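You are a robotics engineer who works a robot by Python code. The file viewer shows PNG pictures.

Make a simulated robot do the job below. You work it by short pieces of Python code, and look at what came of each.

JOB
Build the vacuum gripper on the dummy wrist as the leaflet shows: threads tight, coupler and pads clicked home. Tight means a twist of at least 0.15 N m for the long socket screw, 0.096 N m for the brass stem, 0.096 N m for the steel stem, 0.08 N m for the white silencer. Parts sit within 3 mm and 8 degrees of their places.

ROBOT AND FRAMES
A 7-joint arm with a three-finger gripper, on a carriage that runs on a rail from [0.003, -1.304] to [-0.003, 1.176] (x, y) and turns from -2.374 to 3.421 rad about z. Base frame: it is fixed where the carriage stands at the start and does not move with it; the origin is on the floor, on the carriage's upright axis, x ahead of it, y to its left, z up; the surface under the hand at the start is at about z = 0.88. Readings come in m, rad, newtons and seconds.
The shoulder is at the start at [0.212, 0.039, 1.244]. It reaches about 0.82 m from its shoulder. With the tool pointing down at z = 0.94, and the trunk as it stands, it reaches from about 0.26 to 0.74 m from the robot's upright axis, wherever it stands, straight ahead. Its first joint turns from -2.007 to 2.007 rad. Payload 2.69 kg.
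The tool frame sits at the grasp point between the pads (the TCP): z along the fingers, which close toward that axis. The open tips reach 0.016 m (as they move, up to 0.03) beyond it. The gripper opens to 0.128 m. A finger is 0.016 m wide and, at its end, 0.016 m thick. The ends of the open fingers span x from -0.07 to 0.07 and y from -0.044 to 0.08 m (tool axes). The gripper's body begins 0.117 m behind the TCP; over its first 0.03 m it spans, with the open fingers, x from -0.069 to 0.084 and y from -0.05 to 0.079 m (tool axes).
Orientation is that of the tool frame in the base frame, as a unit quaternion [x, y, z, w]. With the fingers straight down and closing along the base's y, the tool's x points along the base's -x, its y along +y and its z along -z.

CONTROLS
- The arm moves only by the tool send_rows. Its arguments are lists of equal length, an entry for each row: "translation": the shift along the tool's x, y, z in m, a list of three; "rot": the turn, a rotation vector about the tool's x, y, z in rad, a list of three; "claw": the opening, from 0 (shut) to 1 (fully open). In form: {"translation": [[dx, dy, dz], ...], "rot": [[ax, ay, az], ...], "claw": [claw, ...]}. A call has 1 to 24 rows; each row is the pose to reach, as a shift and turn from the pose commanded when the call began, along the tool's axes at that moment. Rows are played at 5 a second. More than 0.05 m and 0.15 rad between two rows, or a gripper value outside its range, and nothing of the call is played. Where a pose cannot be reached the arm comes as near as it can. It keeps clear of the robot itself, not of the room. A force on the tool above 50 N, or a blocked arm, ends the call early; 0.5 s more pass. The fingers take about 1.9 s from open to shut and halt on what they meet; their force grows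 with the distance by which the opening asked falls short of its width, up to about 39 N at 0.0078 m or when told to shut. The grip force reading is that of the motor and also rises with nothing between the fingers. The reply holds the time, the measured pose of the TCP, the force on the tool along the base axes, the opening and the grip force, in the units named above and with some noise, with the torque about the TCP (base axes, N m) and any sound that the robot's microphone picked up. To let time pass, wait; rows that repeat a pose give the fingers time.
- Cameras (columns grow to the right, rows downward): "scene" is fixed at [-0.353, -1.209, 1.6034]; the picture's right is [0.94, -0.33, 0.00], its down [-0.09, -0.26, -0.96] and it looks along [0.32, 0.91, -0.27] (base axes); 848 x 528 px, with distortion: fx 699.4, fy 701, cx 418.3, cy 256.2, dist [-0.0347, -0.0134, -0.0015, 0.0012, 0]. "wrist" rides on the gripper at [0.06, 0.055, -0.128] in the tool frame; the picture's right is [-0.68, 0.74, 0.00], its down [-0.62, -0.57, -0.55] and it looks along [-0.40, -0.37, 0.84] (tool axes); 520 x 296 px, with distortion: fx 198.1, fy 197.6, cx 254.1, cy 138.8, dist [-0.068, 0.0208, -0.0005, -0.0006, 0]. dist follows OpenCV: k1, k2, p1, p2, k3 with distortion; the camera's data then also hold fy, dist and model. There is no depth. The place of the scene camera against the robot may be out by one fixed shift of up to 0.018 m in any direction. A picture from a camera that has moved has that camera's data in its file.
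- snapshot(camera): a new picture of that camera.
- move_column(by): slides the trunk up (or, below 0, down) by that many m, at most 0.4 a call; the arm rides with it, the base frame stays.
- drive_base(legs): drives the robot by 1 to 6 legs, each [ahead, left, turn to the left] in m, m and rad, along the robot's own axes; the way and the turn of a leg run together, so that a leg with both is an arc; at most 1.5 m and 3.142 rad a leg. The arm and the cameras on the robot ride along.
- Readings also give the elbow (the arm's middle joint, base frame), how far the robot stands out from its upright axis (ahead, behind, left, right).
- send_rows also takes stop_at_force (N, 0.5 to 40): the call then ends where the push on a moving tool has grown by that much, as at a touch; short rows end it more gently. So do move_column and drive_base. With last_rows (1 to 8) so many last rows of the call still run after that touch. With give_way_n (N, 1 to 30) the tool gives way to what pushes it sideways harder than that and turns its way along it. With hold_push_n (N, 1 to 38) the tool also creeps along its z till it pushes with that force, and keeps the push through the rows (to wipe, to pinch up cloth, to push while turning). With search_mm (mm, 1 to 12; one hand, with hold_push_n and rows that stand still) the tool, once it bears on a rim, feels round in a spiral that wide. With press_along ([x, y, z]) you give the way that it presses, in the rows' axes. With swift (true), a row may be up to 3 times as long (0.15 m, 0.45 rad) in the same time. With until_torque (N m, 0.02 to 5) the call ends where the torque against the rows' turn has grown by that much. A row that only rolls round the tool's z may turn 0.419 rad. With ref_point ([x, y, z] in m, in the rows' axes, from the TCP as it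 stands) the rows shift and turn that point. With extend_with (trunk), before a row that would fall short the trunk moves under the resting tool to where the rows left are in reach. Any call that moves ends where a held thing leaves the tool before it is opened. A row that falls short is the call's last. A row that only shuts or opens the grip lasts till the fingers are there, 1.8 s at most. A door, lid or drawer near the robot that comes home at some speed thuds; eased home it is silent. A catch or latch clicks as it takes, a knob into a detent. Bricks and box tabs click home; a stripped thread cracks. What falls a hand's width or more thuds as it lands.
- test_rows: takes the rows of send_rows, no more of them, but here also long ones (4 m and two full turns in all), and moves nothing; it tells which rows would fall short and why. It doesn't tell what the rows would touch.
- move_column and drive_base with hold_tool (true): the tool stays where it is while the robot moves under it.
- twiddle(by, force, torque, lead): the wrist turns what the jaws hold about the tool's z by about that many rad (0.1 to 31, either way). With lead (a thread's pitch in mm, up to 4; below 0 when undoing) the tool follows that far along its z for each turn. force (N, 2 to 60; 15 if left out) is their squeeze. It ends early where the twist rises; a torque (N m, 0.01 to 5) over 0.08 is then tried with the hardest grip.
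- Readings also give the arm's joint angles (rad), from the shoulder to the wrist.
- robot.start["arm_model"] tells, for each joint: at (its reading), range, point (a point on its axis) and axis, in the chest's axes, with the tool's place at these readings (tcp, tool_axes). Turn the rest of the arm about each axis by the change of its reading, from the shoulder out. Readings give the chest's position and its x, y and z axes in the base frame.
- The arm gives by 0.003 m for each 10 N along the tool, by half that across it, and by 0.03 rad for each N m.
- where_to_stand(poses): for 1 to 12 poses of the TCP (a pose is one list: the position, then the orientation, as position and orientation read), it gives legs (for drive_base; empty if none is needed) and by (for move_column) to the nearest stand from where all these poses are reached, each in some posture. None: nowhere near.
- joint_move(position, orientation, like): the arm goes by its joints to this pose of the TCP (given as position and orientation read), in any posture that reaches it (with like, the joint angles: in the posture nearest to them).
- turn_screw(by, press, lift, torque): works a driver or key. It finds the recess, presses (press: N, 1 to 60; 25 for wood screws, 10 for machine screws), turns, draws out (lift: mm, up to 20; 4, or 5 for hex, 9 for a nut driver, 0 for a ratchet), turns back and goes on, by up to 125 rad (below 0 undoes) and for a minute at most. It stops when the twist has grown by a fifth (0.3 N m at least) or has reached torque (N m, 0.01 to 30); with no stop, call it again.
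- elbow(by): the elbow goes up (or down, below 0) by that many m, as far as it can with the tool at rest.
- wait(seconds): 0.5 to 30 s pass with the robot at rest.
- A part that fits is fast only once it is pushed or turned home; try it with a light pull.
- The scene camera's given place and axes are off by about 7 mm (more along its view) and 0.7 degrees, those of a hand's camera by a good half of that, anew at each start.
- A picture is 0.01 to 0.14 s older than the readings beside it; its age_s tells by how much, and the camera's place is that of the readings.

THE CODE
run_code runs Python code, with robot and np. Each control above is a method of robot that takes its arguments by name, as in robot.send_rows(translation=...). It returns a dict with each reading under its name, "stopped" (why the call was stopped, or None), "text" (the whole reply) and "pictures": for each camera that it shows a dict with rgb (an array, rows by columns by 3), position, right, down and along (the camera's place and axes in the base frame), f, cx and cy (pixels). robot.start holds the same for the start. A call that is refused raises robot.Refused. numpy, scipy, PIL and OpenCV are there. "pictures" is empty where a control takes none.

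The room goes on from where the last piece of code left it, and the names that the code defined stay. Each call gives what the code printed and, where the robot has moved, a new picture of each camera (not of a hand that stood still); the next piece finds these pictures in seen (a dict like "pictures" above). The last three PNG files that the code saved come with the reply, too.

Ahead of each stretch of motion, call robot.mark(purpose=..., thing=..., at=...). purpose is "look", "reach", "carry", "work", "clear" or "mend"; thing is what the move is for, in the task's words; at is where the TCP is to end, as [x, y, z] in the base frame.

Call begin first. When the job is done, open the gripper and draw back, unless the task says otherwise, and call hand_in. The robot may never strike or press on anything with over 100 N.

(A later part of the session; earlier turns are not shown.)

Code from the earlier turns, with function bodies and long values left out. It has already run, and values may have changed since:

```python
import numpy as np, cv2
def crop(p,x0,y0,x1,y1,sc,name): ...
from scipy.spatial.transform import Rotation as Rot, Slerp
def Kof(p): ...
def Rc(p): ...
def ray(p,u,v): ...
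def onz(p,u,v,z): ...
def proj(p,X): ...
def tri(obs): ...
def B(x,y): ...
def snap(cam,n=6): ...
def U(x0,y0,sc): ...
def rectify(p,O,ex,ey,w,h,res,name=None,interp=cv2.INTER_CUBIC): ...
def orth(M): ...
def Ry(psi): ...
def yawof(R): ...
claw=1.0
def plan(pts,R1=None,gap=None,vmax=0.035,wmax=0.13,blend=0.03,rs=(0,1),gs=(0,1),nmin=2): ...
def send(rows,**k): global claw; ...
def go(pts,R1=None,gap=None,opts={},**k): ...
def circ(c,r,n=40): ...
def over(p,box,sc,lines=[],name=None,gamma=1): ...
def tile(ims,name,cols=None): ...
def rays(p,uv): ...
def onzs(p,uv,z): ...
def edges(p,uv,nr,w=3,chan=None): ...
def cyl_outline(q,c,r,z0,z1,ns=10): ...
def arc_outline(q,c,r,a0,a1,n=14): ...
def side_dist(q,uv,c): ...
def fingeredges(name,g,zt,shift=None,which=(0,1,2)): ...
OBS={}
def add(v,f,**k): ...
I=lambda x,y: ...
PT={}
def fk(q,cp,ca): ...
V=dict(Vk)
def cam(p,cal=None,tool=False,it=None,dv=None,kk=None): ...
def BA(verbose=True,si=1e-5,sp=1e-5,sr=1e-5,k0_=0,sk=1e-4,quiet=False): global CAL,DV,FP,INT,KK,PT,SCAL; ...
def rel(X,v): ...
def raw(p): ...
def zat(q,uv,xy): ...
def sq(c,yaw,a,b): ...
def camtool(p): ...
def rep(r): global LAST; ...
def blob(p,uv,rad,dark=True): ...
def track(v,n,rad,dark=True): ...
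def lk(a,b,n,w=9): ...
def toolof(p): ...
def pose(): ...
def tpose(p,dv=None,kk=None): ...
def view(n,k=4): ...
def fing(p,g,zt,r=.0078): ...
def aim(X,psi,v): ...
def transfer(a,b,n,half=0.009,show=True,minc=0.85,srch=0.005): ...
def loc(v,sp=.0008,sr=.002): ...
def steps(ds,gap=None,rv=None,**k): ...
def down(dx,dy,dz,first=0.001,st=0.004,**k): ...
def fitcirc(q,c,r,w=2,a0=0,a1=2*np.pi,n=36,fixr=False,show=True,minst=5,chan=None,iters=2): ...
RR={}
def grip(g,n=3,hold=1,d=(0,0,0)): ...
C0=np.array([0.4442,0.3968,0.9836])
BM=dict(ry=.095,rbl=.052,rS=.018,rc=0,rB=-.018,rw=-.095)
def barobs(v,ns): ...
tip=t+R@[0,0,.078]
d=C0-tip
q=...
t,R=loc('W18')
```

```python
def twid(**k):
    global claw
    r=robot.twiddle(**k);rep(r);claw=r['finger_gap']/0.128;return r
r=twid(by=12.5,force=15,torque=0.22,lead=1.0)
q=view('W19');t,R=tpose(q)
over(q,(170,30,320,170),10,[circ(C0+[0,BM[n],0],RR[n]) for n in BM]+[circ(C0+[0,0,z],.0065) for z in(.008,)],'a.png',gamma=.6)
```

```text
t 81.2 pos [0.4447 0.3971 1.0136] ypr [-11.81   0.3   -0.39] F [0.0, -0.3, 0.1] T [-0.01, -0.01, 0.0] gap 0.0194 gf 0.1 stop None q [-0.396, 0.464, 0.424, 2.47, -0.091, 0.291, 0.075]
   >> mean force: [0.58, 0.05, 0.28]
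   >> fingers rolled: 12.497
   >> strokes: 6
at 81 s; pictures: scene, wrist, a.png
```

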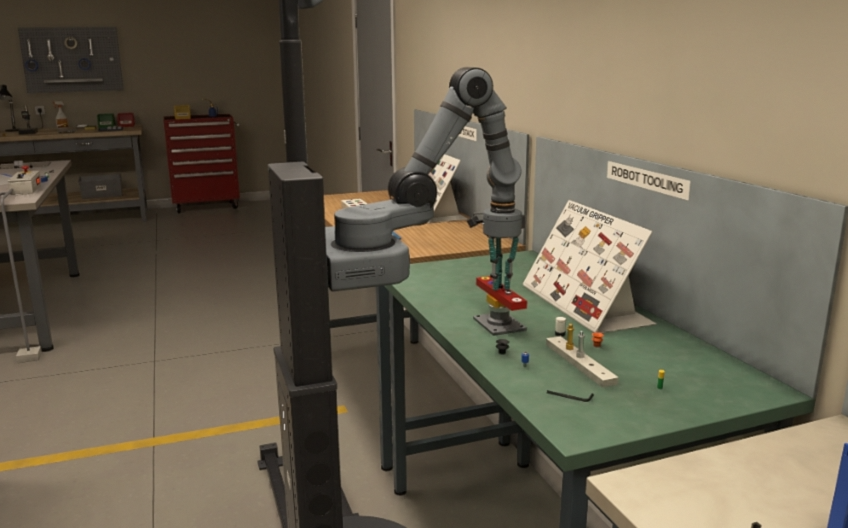

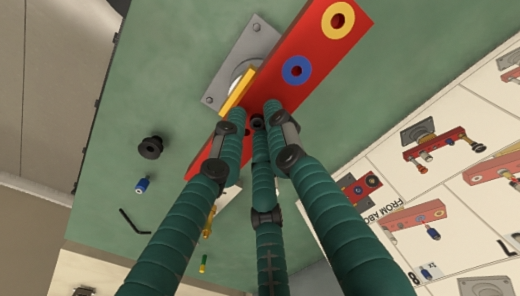

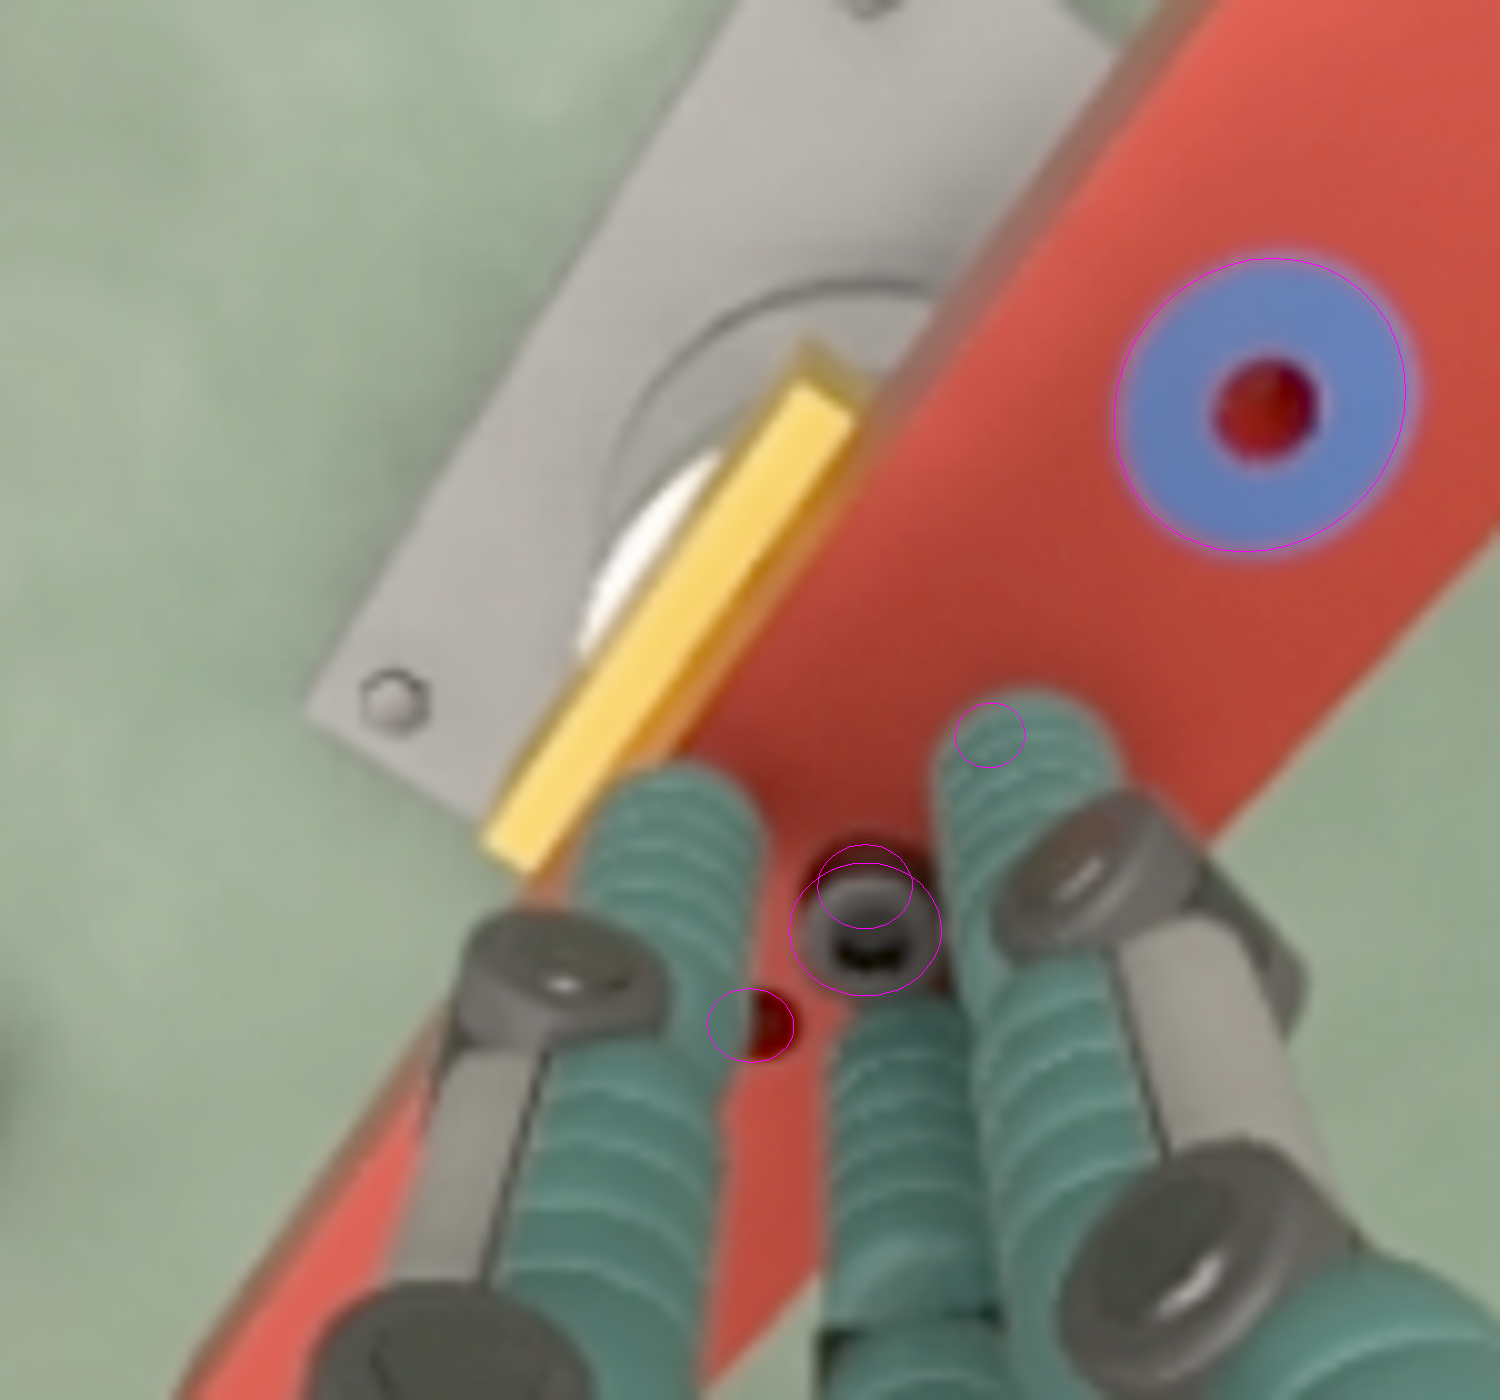

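```python
r=twid(by=12.5,force=15,torque=0.22,lead=1.0)
q=view('W20');t,R=tpose(q)
over(q,(170,30,320,170),10,[circ(C0+[0,BM[n],0],RR[n]) for n in BM]+[circ(C0+[0,0,z],.0065) for z in(.008,)],'a.png',gamma=.6)
```

```text
t 111.8 pos [0.4452 0.3971 1.0136] ypr [-8.72  0.06 -0.46] F [-0.6, 0.4, 0.3] T [0.01, 0.04, 0.04] gap 0.0194 gf 0.0 stop None q [-0.354, 0.394, 0.415, 2.484, -0.096, 0.281, 0.058]
   >> mean force: [-0.84, 0.13, -1.58]
   >> fingers rolled: 12.497
   >> strokes: 6
at 112 s; pictures: scene, wrist, a.png
```

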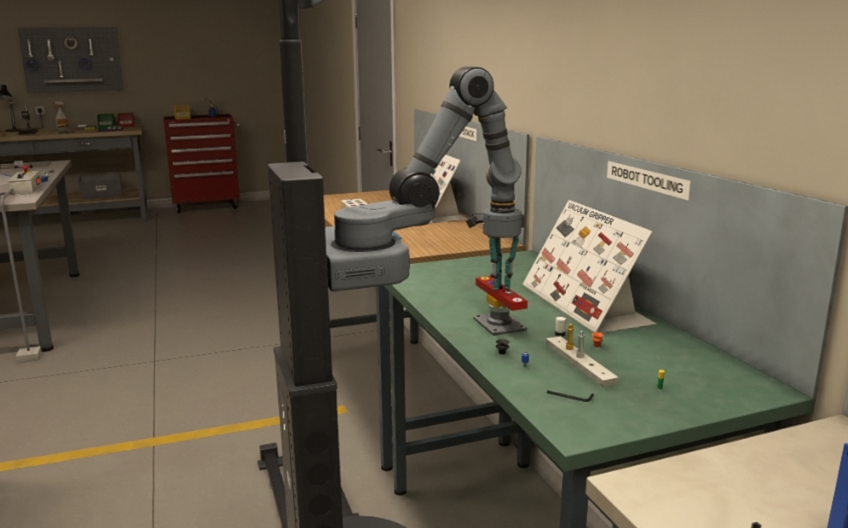

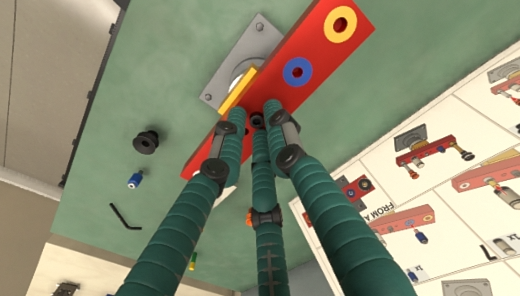

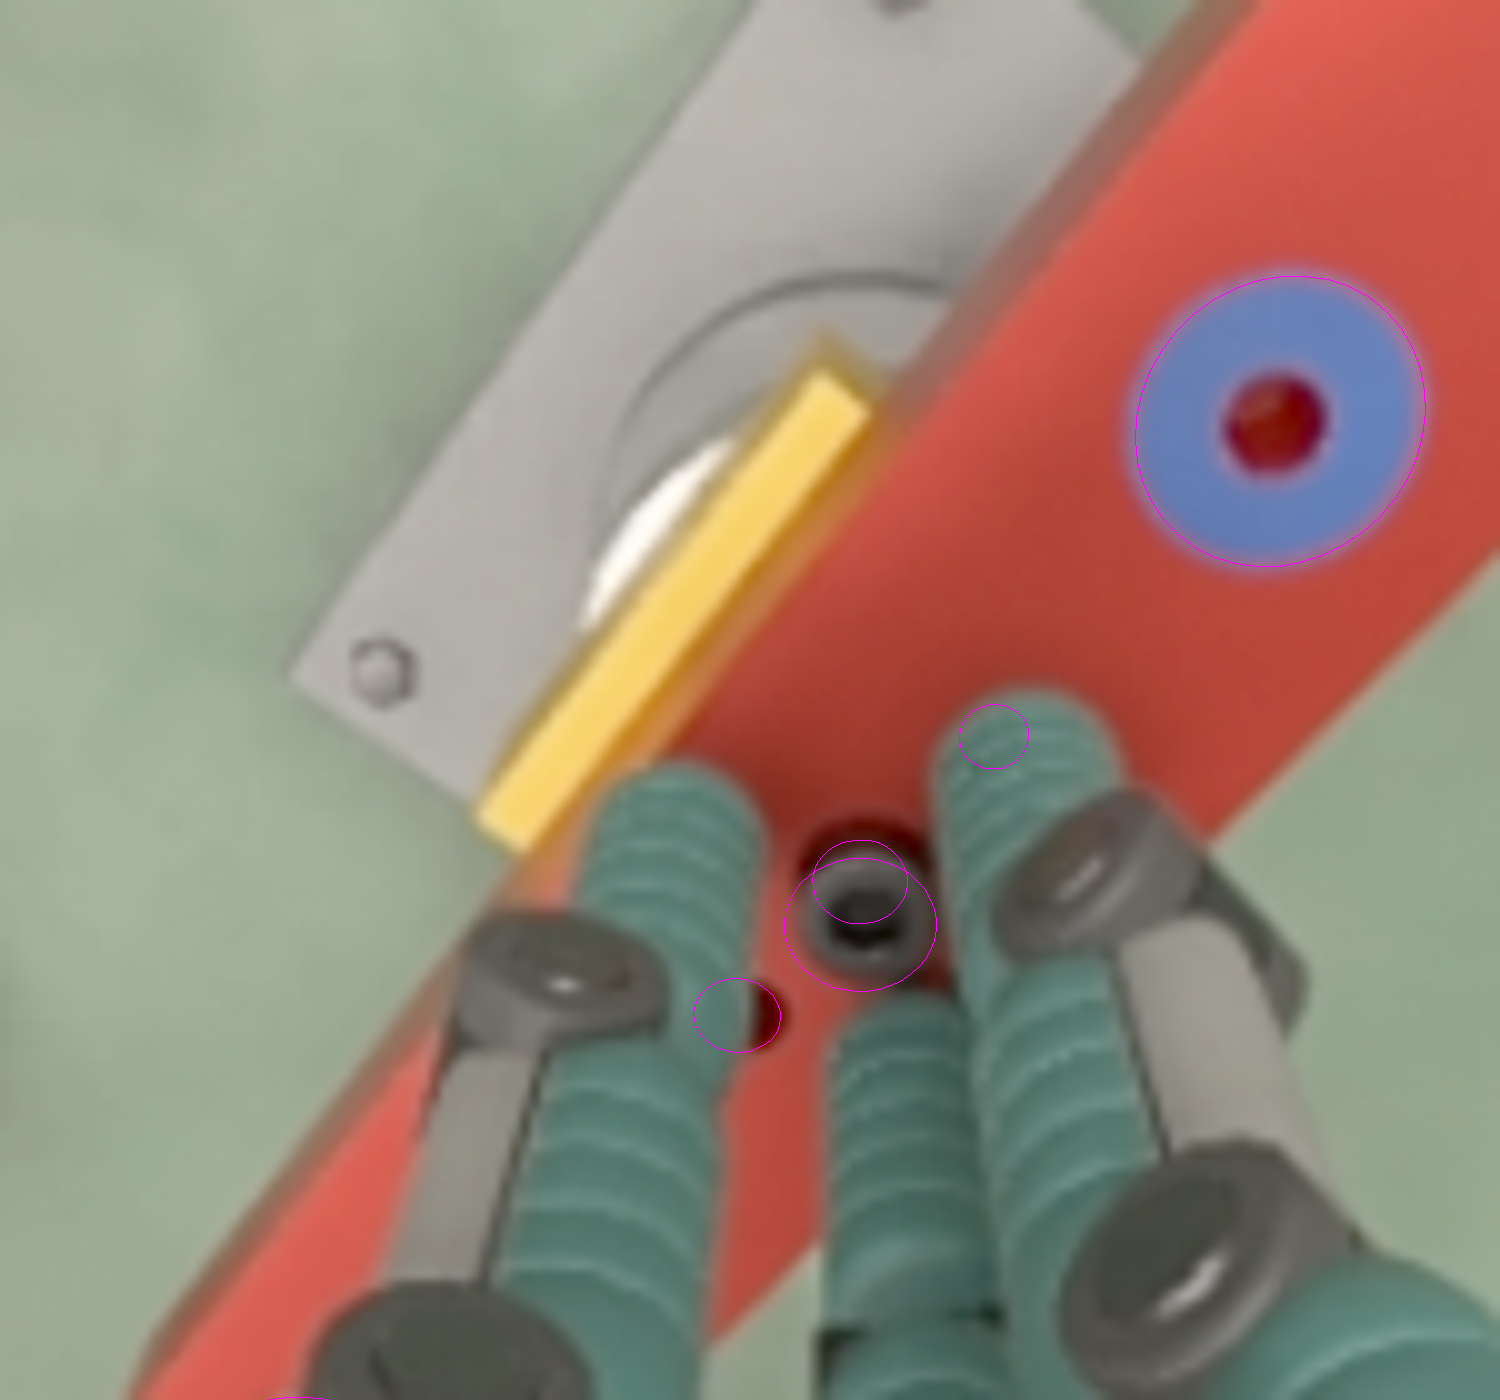

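```python
print(r['text'])
add('W19',U(170,30,10),boltF=(395,701),pF=(301,711));add('W20',U(170,30,10),boltF=(384,672),pF=(285,675))
ims=[]
for v in('W18','W19','W20'):
    barobs(v,['ry','rbl']);t,R=loc(v);q=cam(V[v])
    ims.append(over(q,(240,103,275,138),15,[circ(C0+[0,0,z],.0065) for z in(0,.008)],gamma=.55))
for v in('W18','W19','W20'): ims.append(over(cam(V[v]),(240,103,275,138),15,[],gamma=.55))
tile(ims,'a.png',3)
S2=snap('scene');crop(S2,470,250,540,320,14,'b.png')
```

```text
time_s: 111.8
position: [0.4448, 0.3969, 1.013]
orientation: [0.076, 0.997, -0.004, 0.0]
force: [-0.6, 0.4, 0.3]
mean force: [-0.84, 0.13, -1.58]
wrist_torque: [0.01, 0.04, 0.04]
finger_gap: 0.0194
grasp_force: 0.0
joint angles: [-0.354, 0.394, 0.415, 2.484, -0.096, 0.281, 0.058]
elbow: [0.3541, 0.4014, 1.5109]
trunk travel left (down, up): [-0.88, 0.11]
robot x, y, heading: [0.0016, 0.357, -0.011]
stands out: [0.517, 0.219, 1.03, 1.873]
chest position: [-0.0014, 0.3574, 1.2642]
chest axes: [[1.0, -0.0076, 0.0001], [0.0076, 1.0, 0.0], [-0.0001, 0.0, 1.0]]
fingers rolled: 12.497
strokes: 6
circ [0.4442 0.4918 0.9836] r 0.0116 n 28 mad mm 0.06
circ [0.4443 0.4488 0.9836] r 0.0116 n 36 mad mm 0.06
W18 n 4 dv [ 0.6 -0.3  0.2 -1.2 -1.5  2.2] rms 0.14 tool [0.4444 0.3968 1.0162] [-15.2   -0.03  -0.15]
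circ [0.4446 0.4921 0.9836] r 0.0116 n 36 mad mm 0.04
circ [0.4446 0.4491 0.9836] r 0.0116 n 36 mad mm 0.06
W19 n 4 dv [-0.2 -0.3  0.1 -1.1 -1.2  2.3] rms 0.12 tool [0.4445 0.3968 1.0137] [-11.68   0.23  -0.46]
circ [0.4433 0.4914 0.9836] r 0.0115 n 36 mad mm 0.03
circ [0.4438 0.4486 0.9836] r 0.0116 n 36 mad mm 0.07
W20 n 4 dv [ 0.1  0.1  1.7 -1.4  0.6 -0.9] rms 0.27 tool [0.4453 0.3972 1.0153] [-8.77  0.09 -0.54]
at 112 s; pictures: a.png, b.png
```

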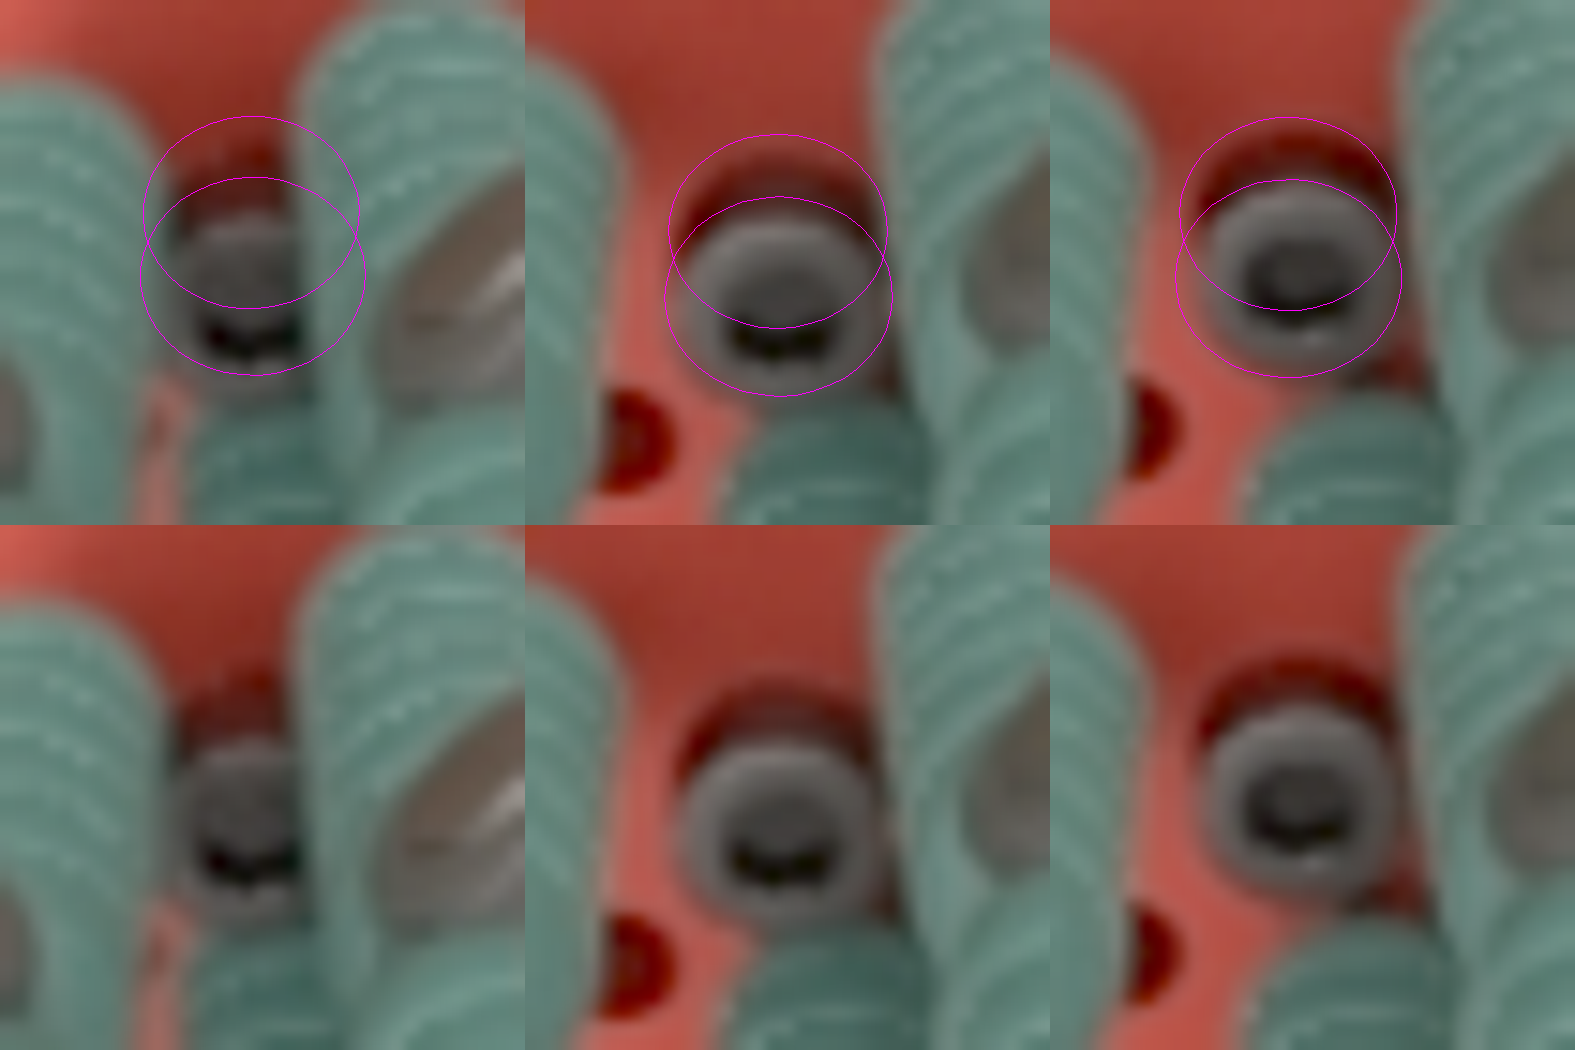

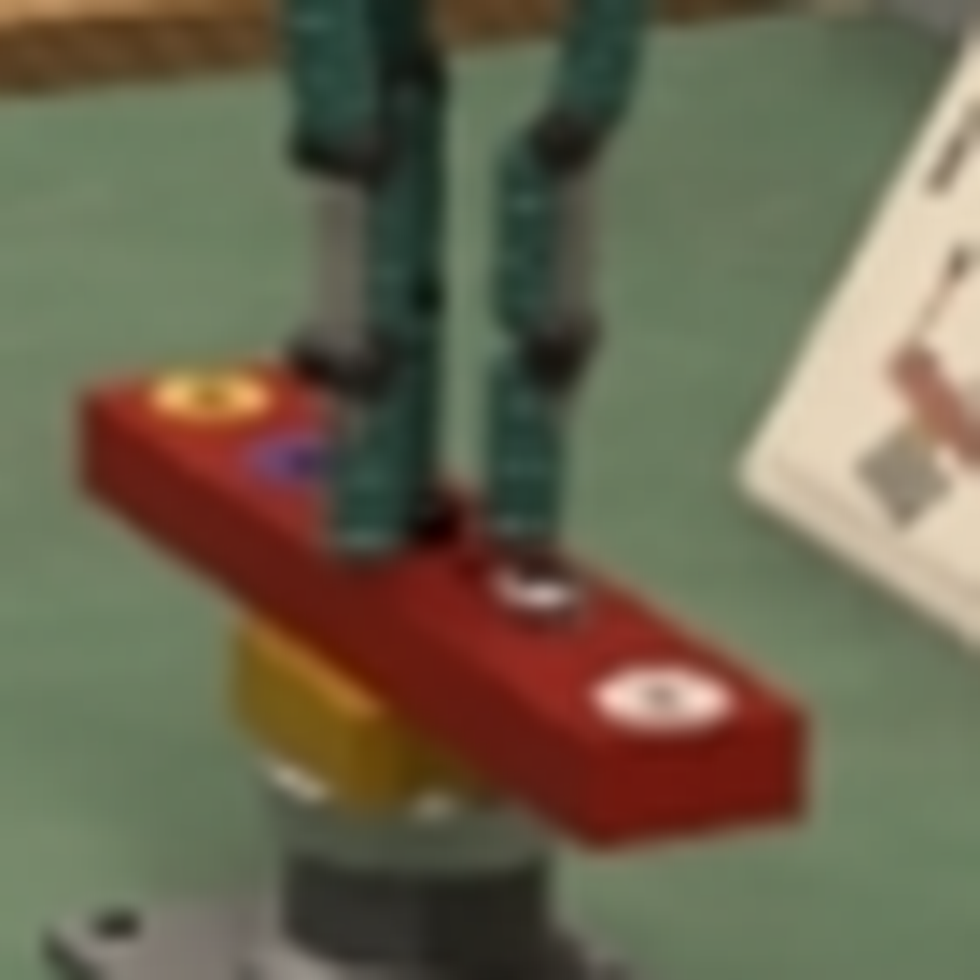

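```python
def turn(a,n,dz=0,**k):
    return send(dict(translation=[[0,0,dz*(i+1)/n] for i in range(n)],rot=[[0,0,a*(i+1)/n] for i in range(n)],claw=[float(claw)]*n),**k)
Ra=pose()[1];rv=Rot.from_matrix(Ra.T@Ry(-8.72)).as_rotvec()
r=send(dict(translation=[(np.array([-0.0005,-0.0002,-0.0007*k])@Ra).tolist() for k in(.3,1,1)],rot=[rv.tolist()]*3,claw=[0.08,0,0]))
r=turn(1.2,20,until_torque=0.2)
q=view('W21');over(q,(240,103,275,138),15,[],'a.png',gamma=.55)
```

```text
t 112.9 pos [0.4441 0.3968 1.013 ] ypr [-8.72 -0.1   0.12] F [0.1, 1.9, -0.2] T [0.05, -0.04, 0.0] gap 0.0124 gf 38.4 stop None q [-0.34, 0.387, 0.415, 2.494, -0.049, 0.267, 0.012]
t 115.4 pos [0.4443 0.3969 1.0135] ypr [-30.1   -0.12  -0.35] F [1.5, 1.1, 0.0] T [-0.02, -0.05, -0.01] gap 0.0124 gf 38.4 stop stopped in row 7: the torque grew by the amount asked; the commanded pose is now the measured one q [-0.41, 0.487, 0.424, 2.473, -0.087, 0.279, 0.389]
   >> stopped in row 7: the torque grew by the amount asked; the commanded pose is now the measured one
at 115 s; pictures: scene, wrist, a.png
```

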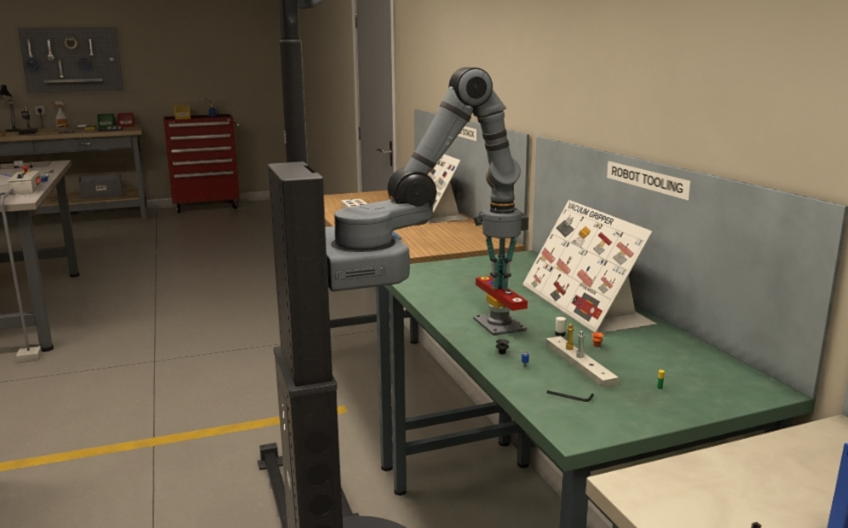

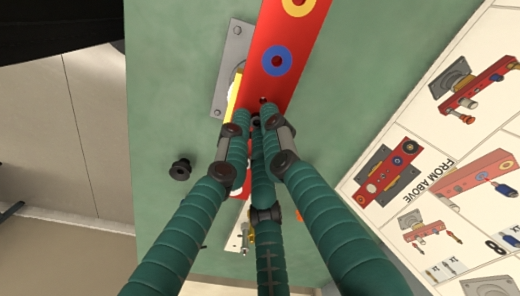

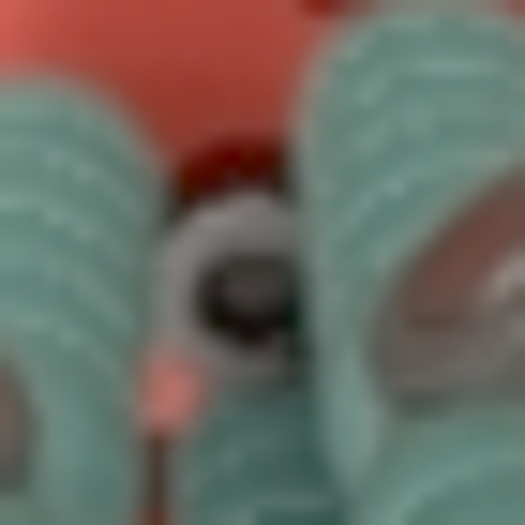

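```python
def turnhold(a,n=2,h=2):
    A=[a*(i+1)/n for i in range(n)]+[a]*h
    return send(dict(translation=[[0,0,0]]*len(A),rot=[[0,0,x] for x in A],claw=[float(claw)]*len(A)))
r=turnhold(0.06)
```

```text
t 116.3 pos [0.4443 0.3971 1.0131] ypr [-32.93  -0.12  -0.3 ] F [0.9, 0.1, -0.4] T [0.03, -0.04, 0.16] gap 0.0124 gf 38.4 stop None q [-0.419, 0.499, 0.426, 2.47, -0.091, 0.284, 0.435]
   >> mean force: [0.35, -0.03, 0.51]
at 116 s; pictures: scene, wrist
```

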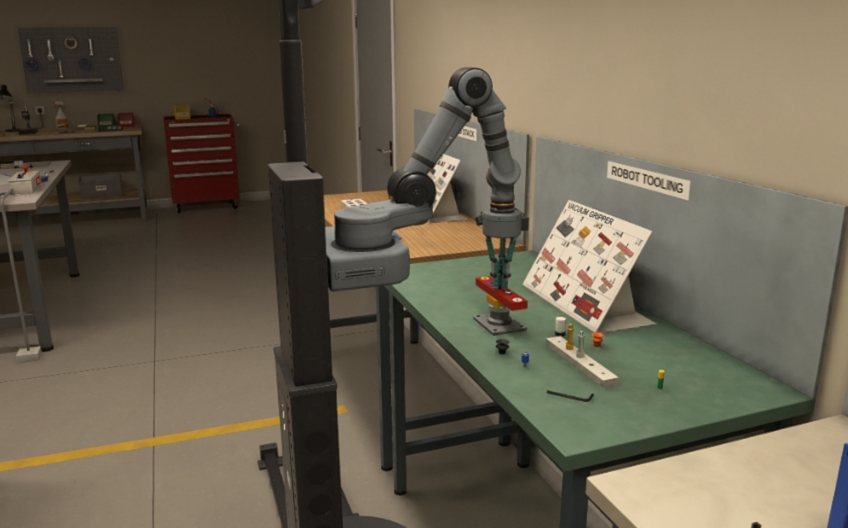

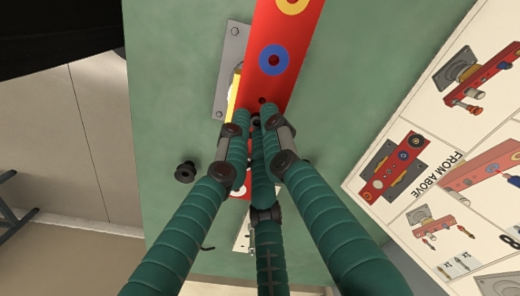

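```python
r=turnhold(0.18,3,1)
q=view('W22');tile([over(cam(V[v]),(240,103,275,138),15,[],gamma=.55) for v in('W20','W21','W22')],'a.png')
```

```text
t 117.2 pos [0.4439 0.3971 1.0128] ypr [-43.29   0.19  -0.42] F [0.0, 0.7, -0.1] T [0.03, 0.0, 0.28] gap 0.0127 gf 38.8 stop None q [-0.447, 0.541, 0.431, 2.456, -0.096, 0.297, 0.599]
at 117 s; pictures: scene, wrist, a.png
```

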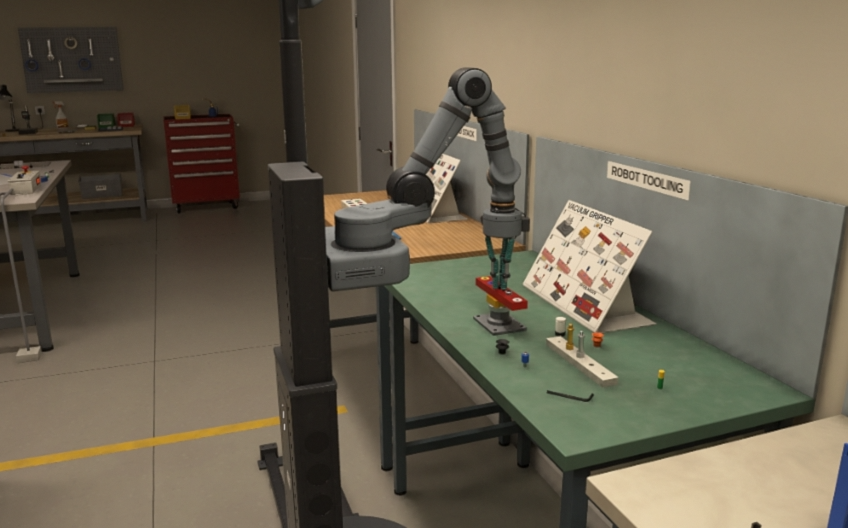

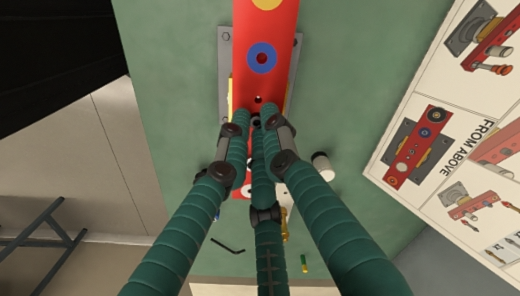

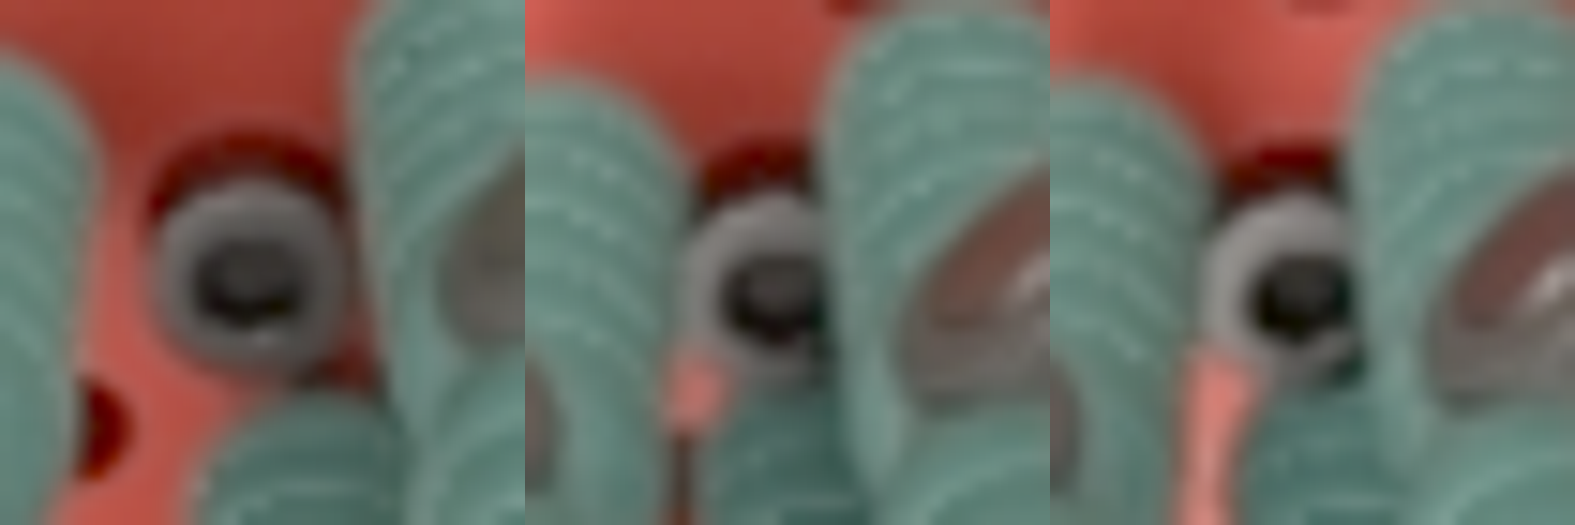

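```python
t,R=pose();g=PT['cart']
def testto(pts,psi):
    t,R=pose();rv=Rot.from_matrix(R.T@Ry(psi)).as_rotvec().tolist()
    print(robot.test_rows(translation=((np.array(pts)-t)@R).tolist(),rot=[rv]*len(pts),claw=[.3]*len(pts))['text'])
testto([[t[0],t[1],1.06],[g[0],g[1],1.0],[g[0],g[1],0.935]],-43)
testto([[t[0],t[1],1.06],[g[0]+.015,g[1]-.01,1.0],[g[0]+.015,g[1]-.01,0.935]],-43)
Q=Rot.from_matrix(Ry(-43)).as_quat().tolist()
print(robot.where_to_stand(poses=[[g[0]+.02,g[1]-.02,0.935]+Q,[0.444,0.492,1.1]+Q,[0.37,0.229,0.915]+Q,[0.385,0.137,0.92]+Q])['text'])
ims=[]
for v in('W3','W4','W12','W13'):
    qq=cam(V[v]);u,w=proj(qq,g-[0,0,.02]);ims.append(over(qq,(u-25,w-25,u+25,w+25),10,[circ(g,.006),circ(g-[0,0,.015],.006),circ([g[0],g[1],.880],.0055)],gamma=.7))
tile(ims,'a.png',2)
for v in('W11','W13'):
    qq=cam(V[v],tool=True)
    for z in(0.0034,0.0044,0.0054): fitcirc(qq,[-0.05,0.0101,z],.0088);fitcirc(qq,[-0.05,0.0101,z],.006)
```

```text
would fall short: row 2, 3 (row 2: the arm is stretched; short by 0.012 m and 0.0 rad; no clear posture reaches the last pose from here; it does with the tool turned by [0.0, -0.262, 0.0] rad about the base axes; with extend_with the robot looks for a place from which the rows are in reach)
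would fall short: row 2, 3 (row 2: the arm is stretched; short by 0.033 m and 0.0 rad; no clear posture reaches the last pose from here; it does with the tool turned by [0.0, -0.262, 0.0] rad about the base axes; with extend_with the robot looks for a place from which the rows are in reach)
legs: [[0.0019, -0.2153, 0.0], [0.0, 0.0, -0.262]]
by: 0.0
circ [-0.0495  0.0107  0.0034] r 0.0073 n 32 mad mm 0.19
circ [-0.0484  0.0098  0.0034] r 0.0061 n 36 mad mm 0.08
circ [-0.0502  0.0106  0.0044] r 0.0073 n 32 mad mm 0.24
circ [-0.0493  0.0094  0.0044] r 0.0061 n 36 mad mm 0.08
circ [-0.0498  0.0105  0.0054] r 0.0074 n 31 mad mm 0.21
circ [-0.0502  0.0091  0.0054] r 0.0062 n 36 mad mm 0.08
circ [-0.0497  0.0105  0.0034] r 0.0073 n 29 mad mm 0.20
circ [-0.0484  0.0098  0.0034] r 0.0060 n 36 mad mm 0.09
circ [-0.049   0.0095  0.0044] r 0.0089 n 36 mad mm 0.16
circ [-0.0493  0.0094  0.0044] r 0.0061 n 36 mad mm 0.07
circ [-0.049   0.0104  0.0054] r 0.0075 n 31 mad mm 0.22
circ [-0.0501  0.0091  0.0054] r 0.0061 n 36 mad mm 0.09
at 117 s; pictures: scene, wrist, a.png
```

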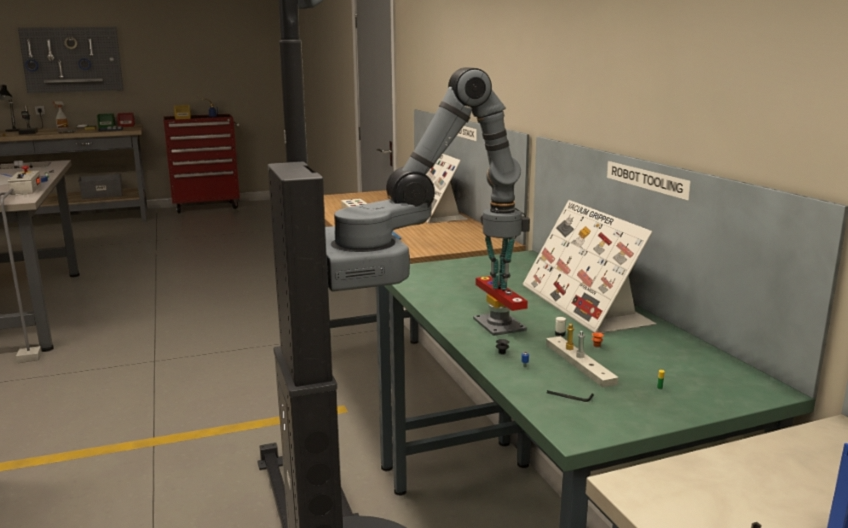

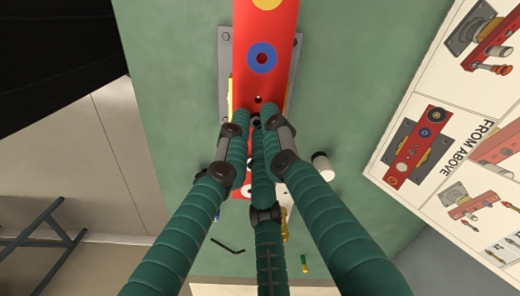

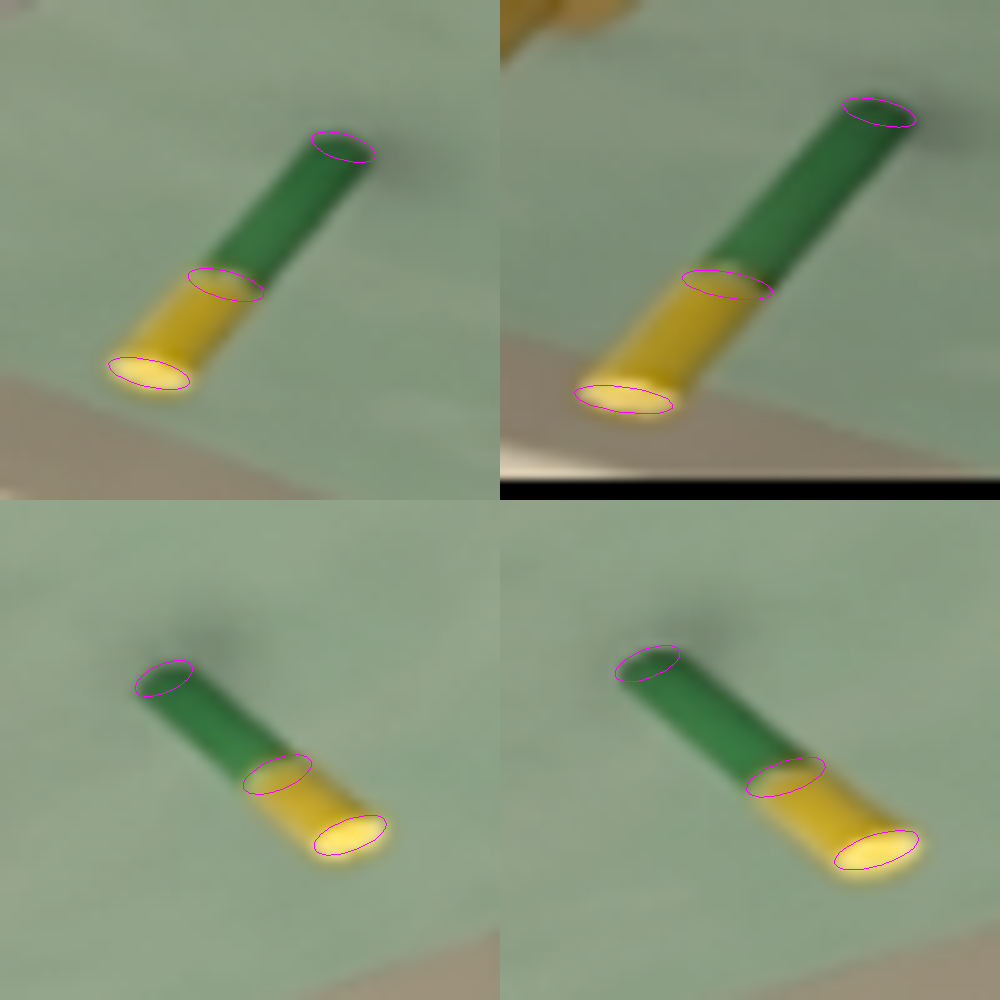

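```python
t,R=pose();g=PT['cart']
robot.mark(purpose="clear",thing="long socket screw",at=[t[0],t[1],1.06])
def release(gap,pts,R1=None,g1=None,n0=2,**k):
    "open, then flow into the path"
    global claw
    claw=gap/0.128;rows=plan(pts,R1,g1,**k)
    rows=dict(translation=[[0,0,0]]*n0+rows['translation'],rot=[[0,0,0]]*n0+rows['rot'],claw=[gap/0.128]*n0+rows['claw']);return send(rows)
r=release(0.024,[[t[0],t[1],1.058]],-43,0.034,vmax=0.02)
q=view('W23')
robot.mark(purpose="reach",thing="green and yellow cartridge",at=[g[0],g[1],0.935])
rep(robot.drive_base(legs=[[0,-0.14,0]]))
r=go([[g[0],g[1],1.04],[g[0],g[1],0.965]],-15,blend=0.05,rs=(0,.85))
q=view('W24')
over(q,(200,70,310,170),12,[circ(g,.0062),circ([g[0],g[1],.88],.0055)]+fing(q,r['finger_gap'],.029),'a.png',gamma=.7)
q=raw(V['W23']);over(q,(190,0,330,190),7,[circ(C0+[0,BM[n],0],RR[n]) for n in BM]+[circ(C0+[0,-.048,.007],.009)],'b.png',gamma=.7)
```

```text
t 119.5 pos [0.4427 0.3968 1.0582] ypr [-43.36  -0.21   0.16] F [-0.4, -0.7, -0.4] T [-0.05, 0.0, 0.03] gap 0.0348 gf 0.1 stop None q [-0.419, 0.506, 0.251, 2.436, -0.126, 0.524, 0.52]
t 121.4 pos [0.4435 0.261  1.0594] ypr [-43.1   -0.01   0.05] F [0.1, 1.2, -0.1] T [-0.01, 0.0, 0.01] gap 0.0348 gf 0.1 stop None q [-0.417, 0.506, 0.253, 2.435, -0.124, 0.524, 0.52]
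t 125.2 pos [ 0.6106 -0.0668  0.964 ] ypr [-15.2   -0.2    0.22] F [0.7, -0.3, -0.1] T [0.01, -0.03, 0.04] gap 0.0348 gf 0.1 stop None q [0.309, 0.223, 1.063, 1.236, -0.255, 0.984, -0.539]
at 125 s; pictures: scene, wrist, a.png, b.png
```

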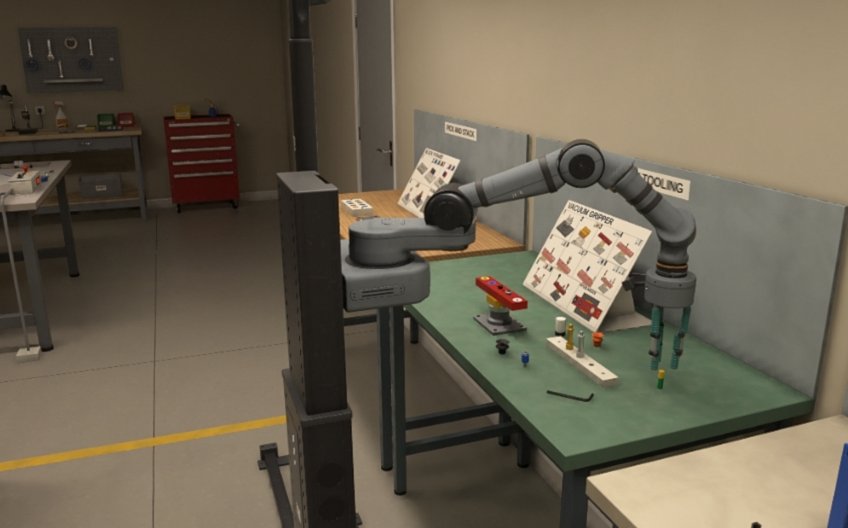

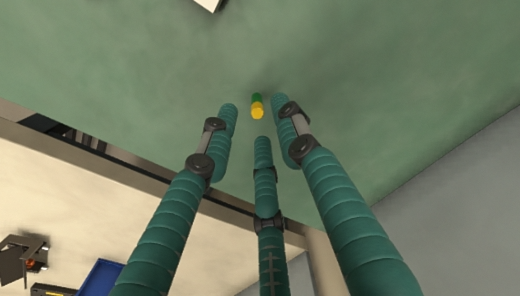

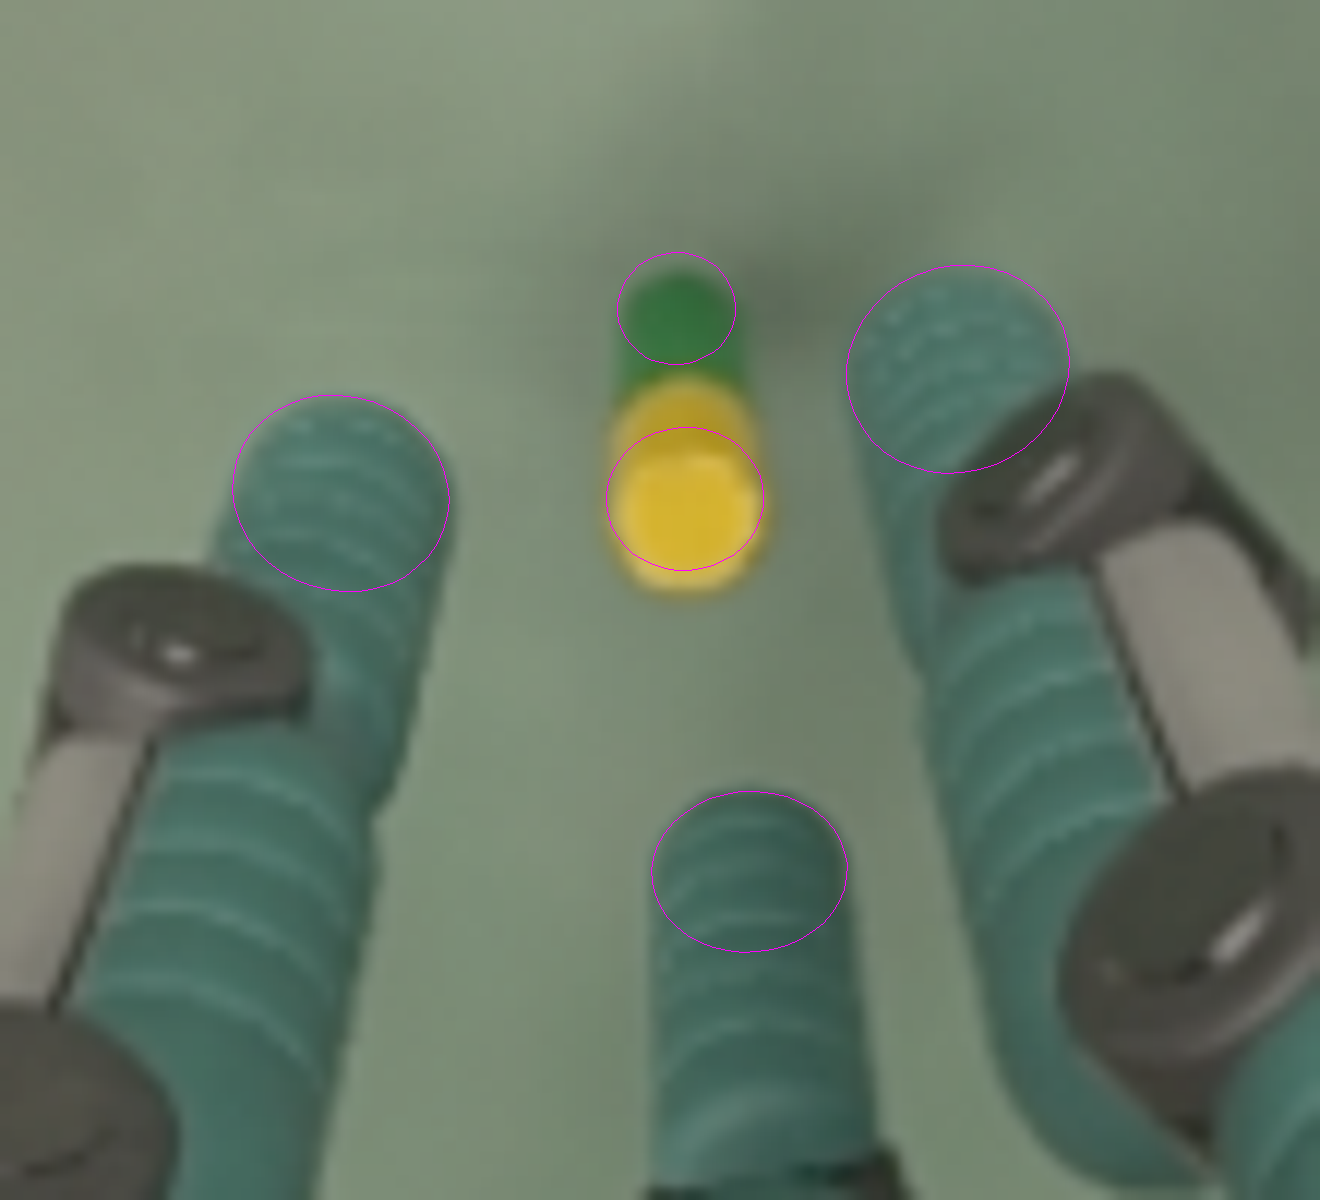

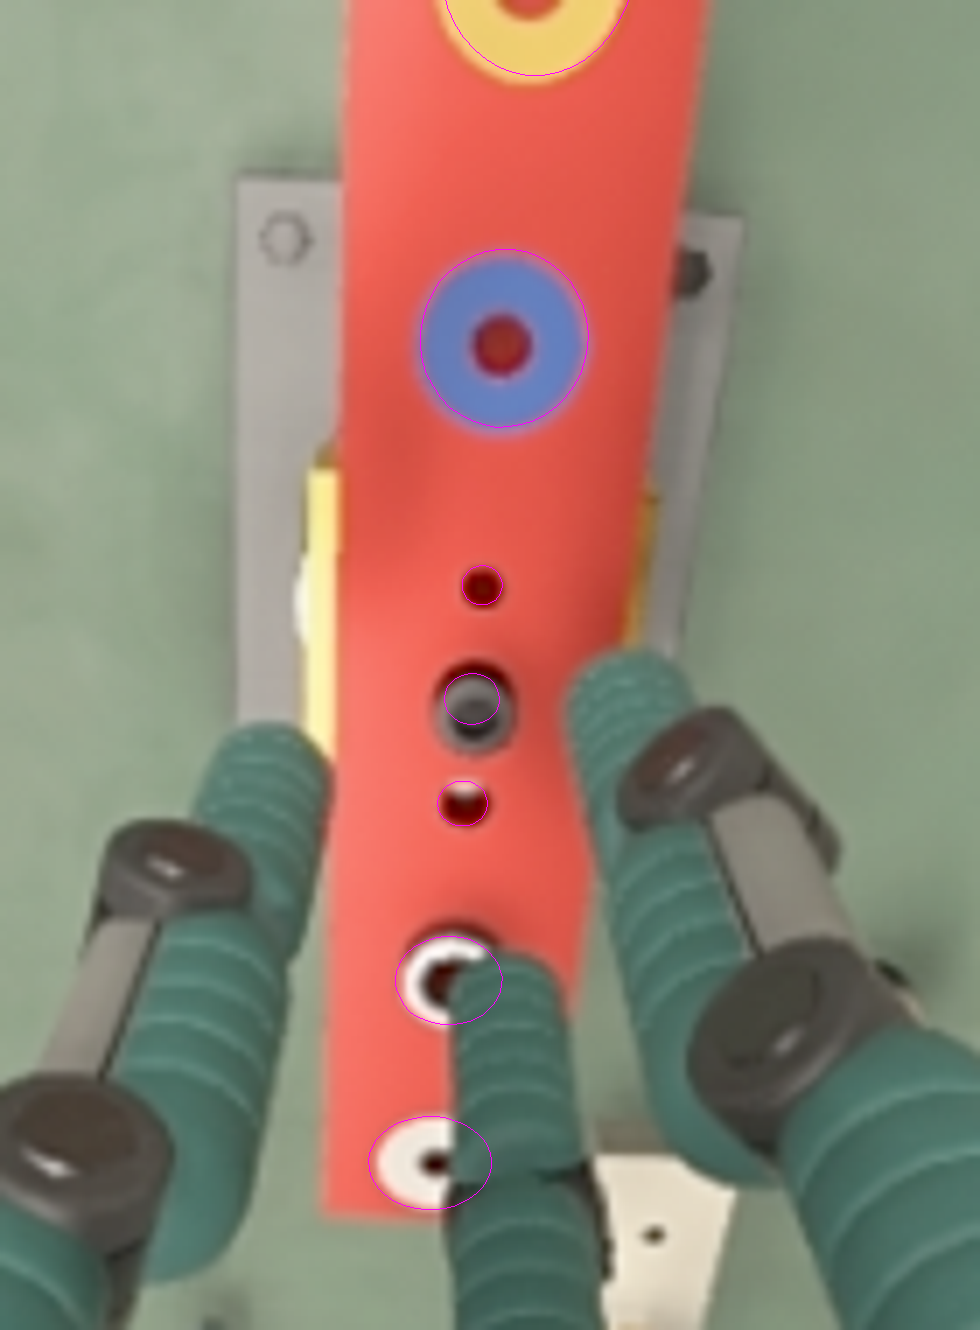

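```python
q=raw(V['W24']);c,rr=fitcirc(q,onz(q,*U(200,70,12)(687,520),0.9213),.0062,w=1.5)
tg=np.array([c[0],c[1],0.9365])
robot.mark(purpose="reach",thing="green and yellow cartridge",at=tg.tolist())
r=go([tg],-15,0.026,vmax=0.012)
q=view('W25');c,rr=fitcirc(q,c,.0062,w=2);t,R=tpose(q);print(c-t)
over(q,(200,70,310,170),12,[circ(c,.0062),circ([c[0],c[1],.88],.0055)]+fing(q,r['finger_gap'],.028),'a.png',gamma=.7)
```

```text
circ [ 0.6116 -0.0672  0.9213] r 0.0059 n 36 mad mm 0.16
t 126.4 pos [ 0.6111 -0.0677  0.9363] ypr [-14.67   0.21  -0.25] F [-0.2, -0.2, -1.0] T [-0.02, 0.01, 0.03] gap 0.0268 gf 0.1 stop None q [0.307, 0.22, 1.134, 1.206, -0.253, 0.935, -0.52]
circ [ 0.6111 -0.0673  0.9213] r 0.0057 n 36 mad mm 0.19
[-0.0001  0.0004 -0.015 ]
at 126 s; pictures: scene, wrist, a.png
```

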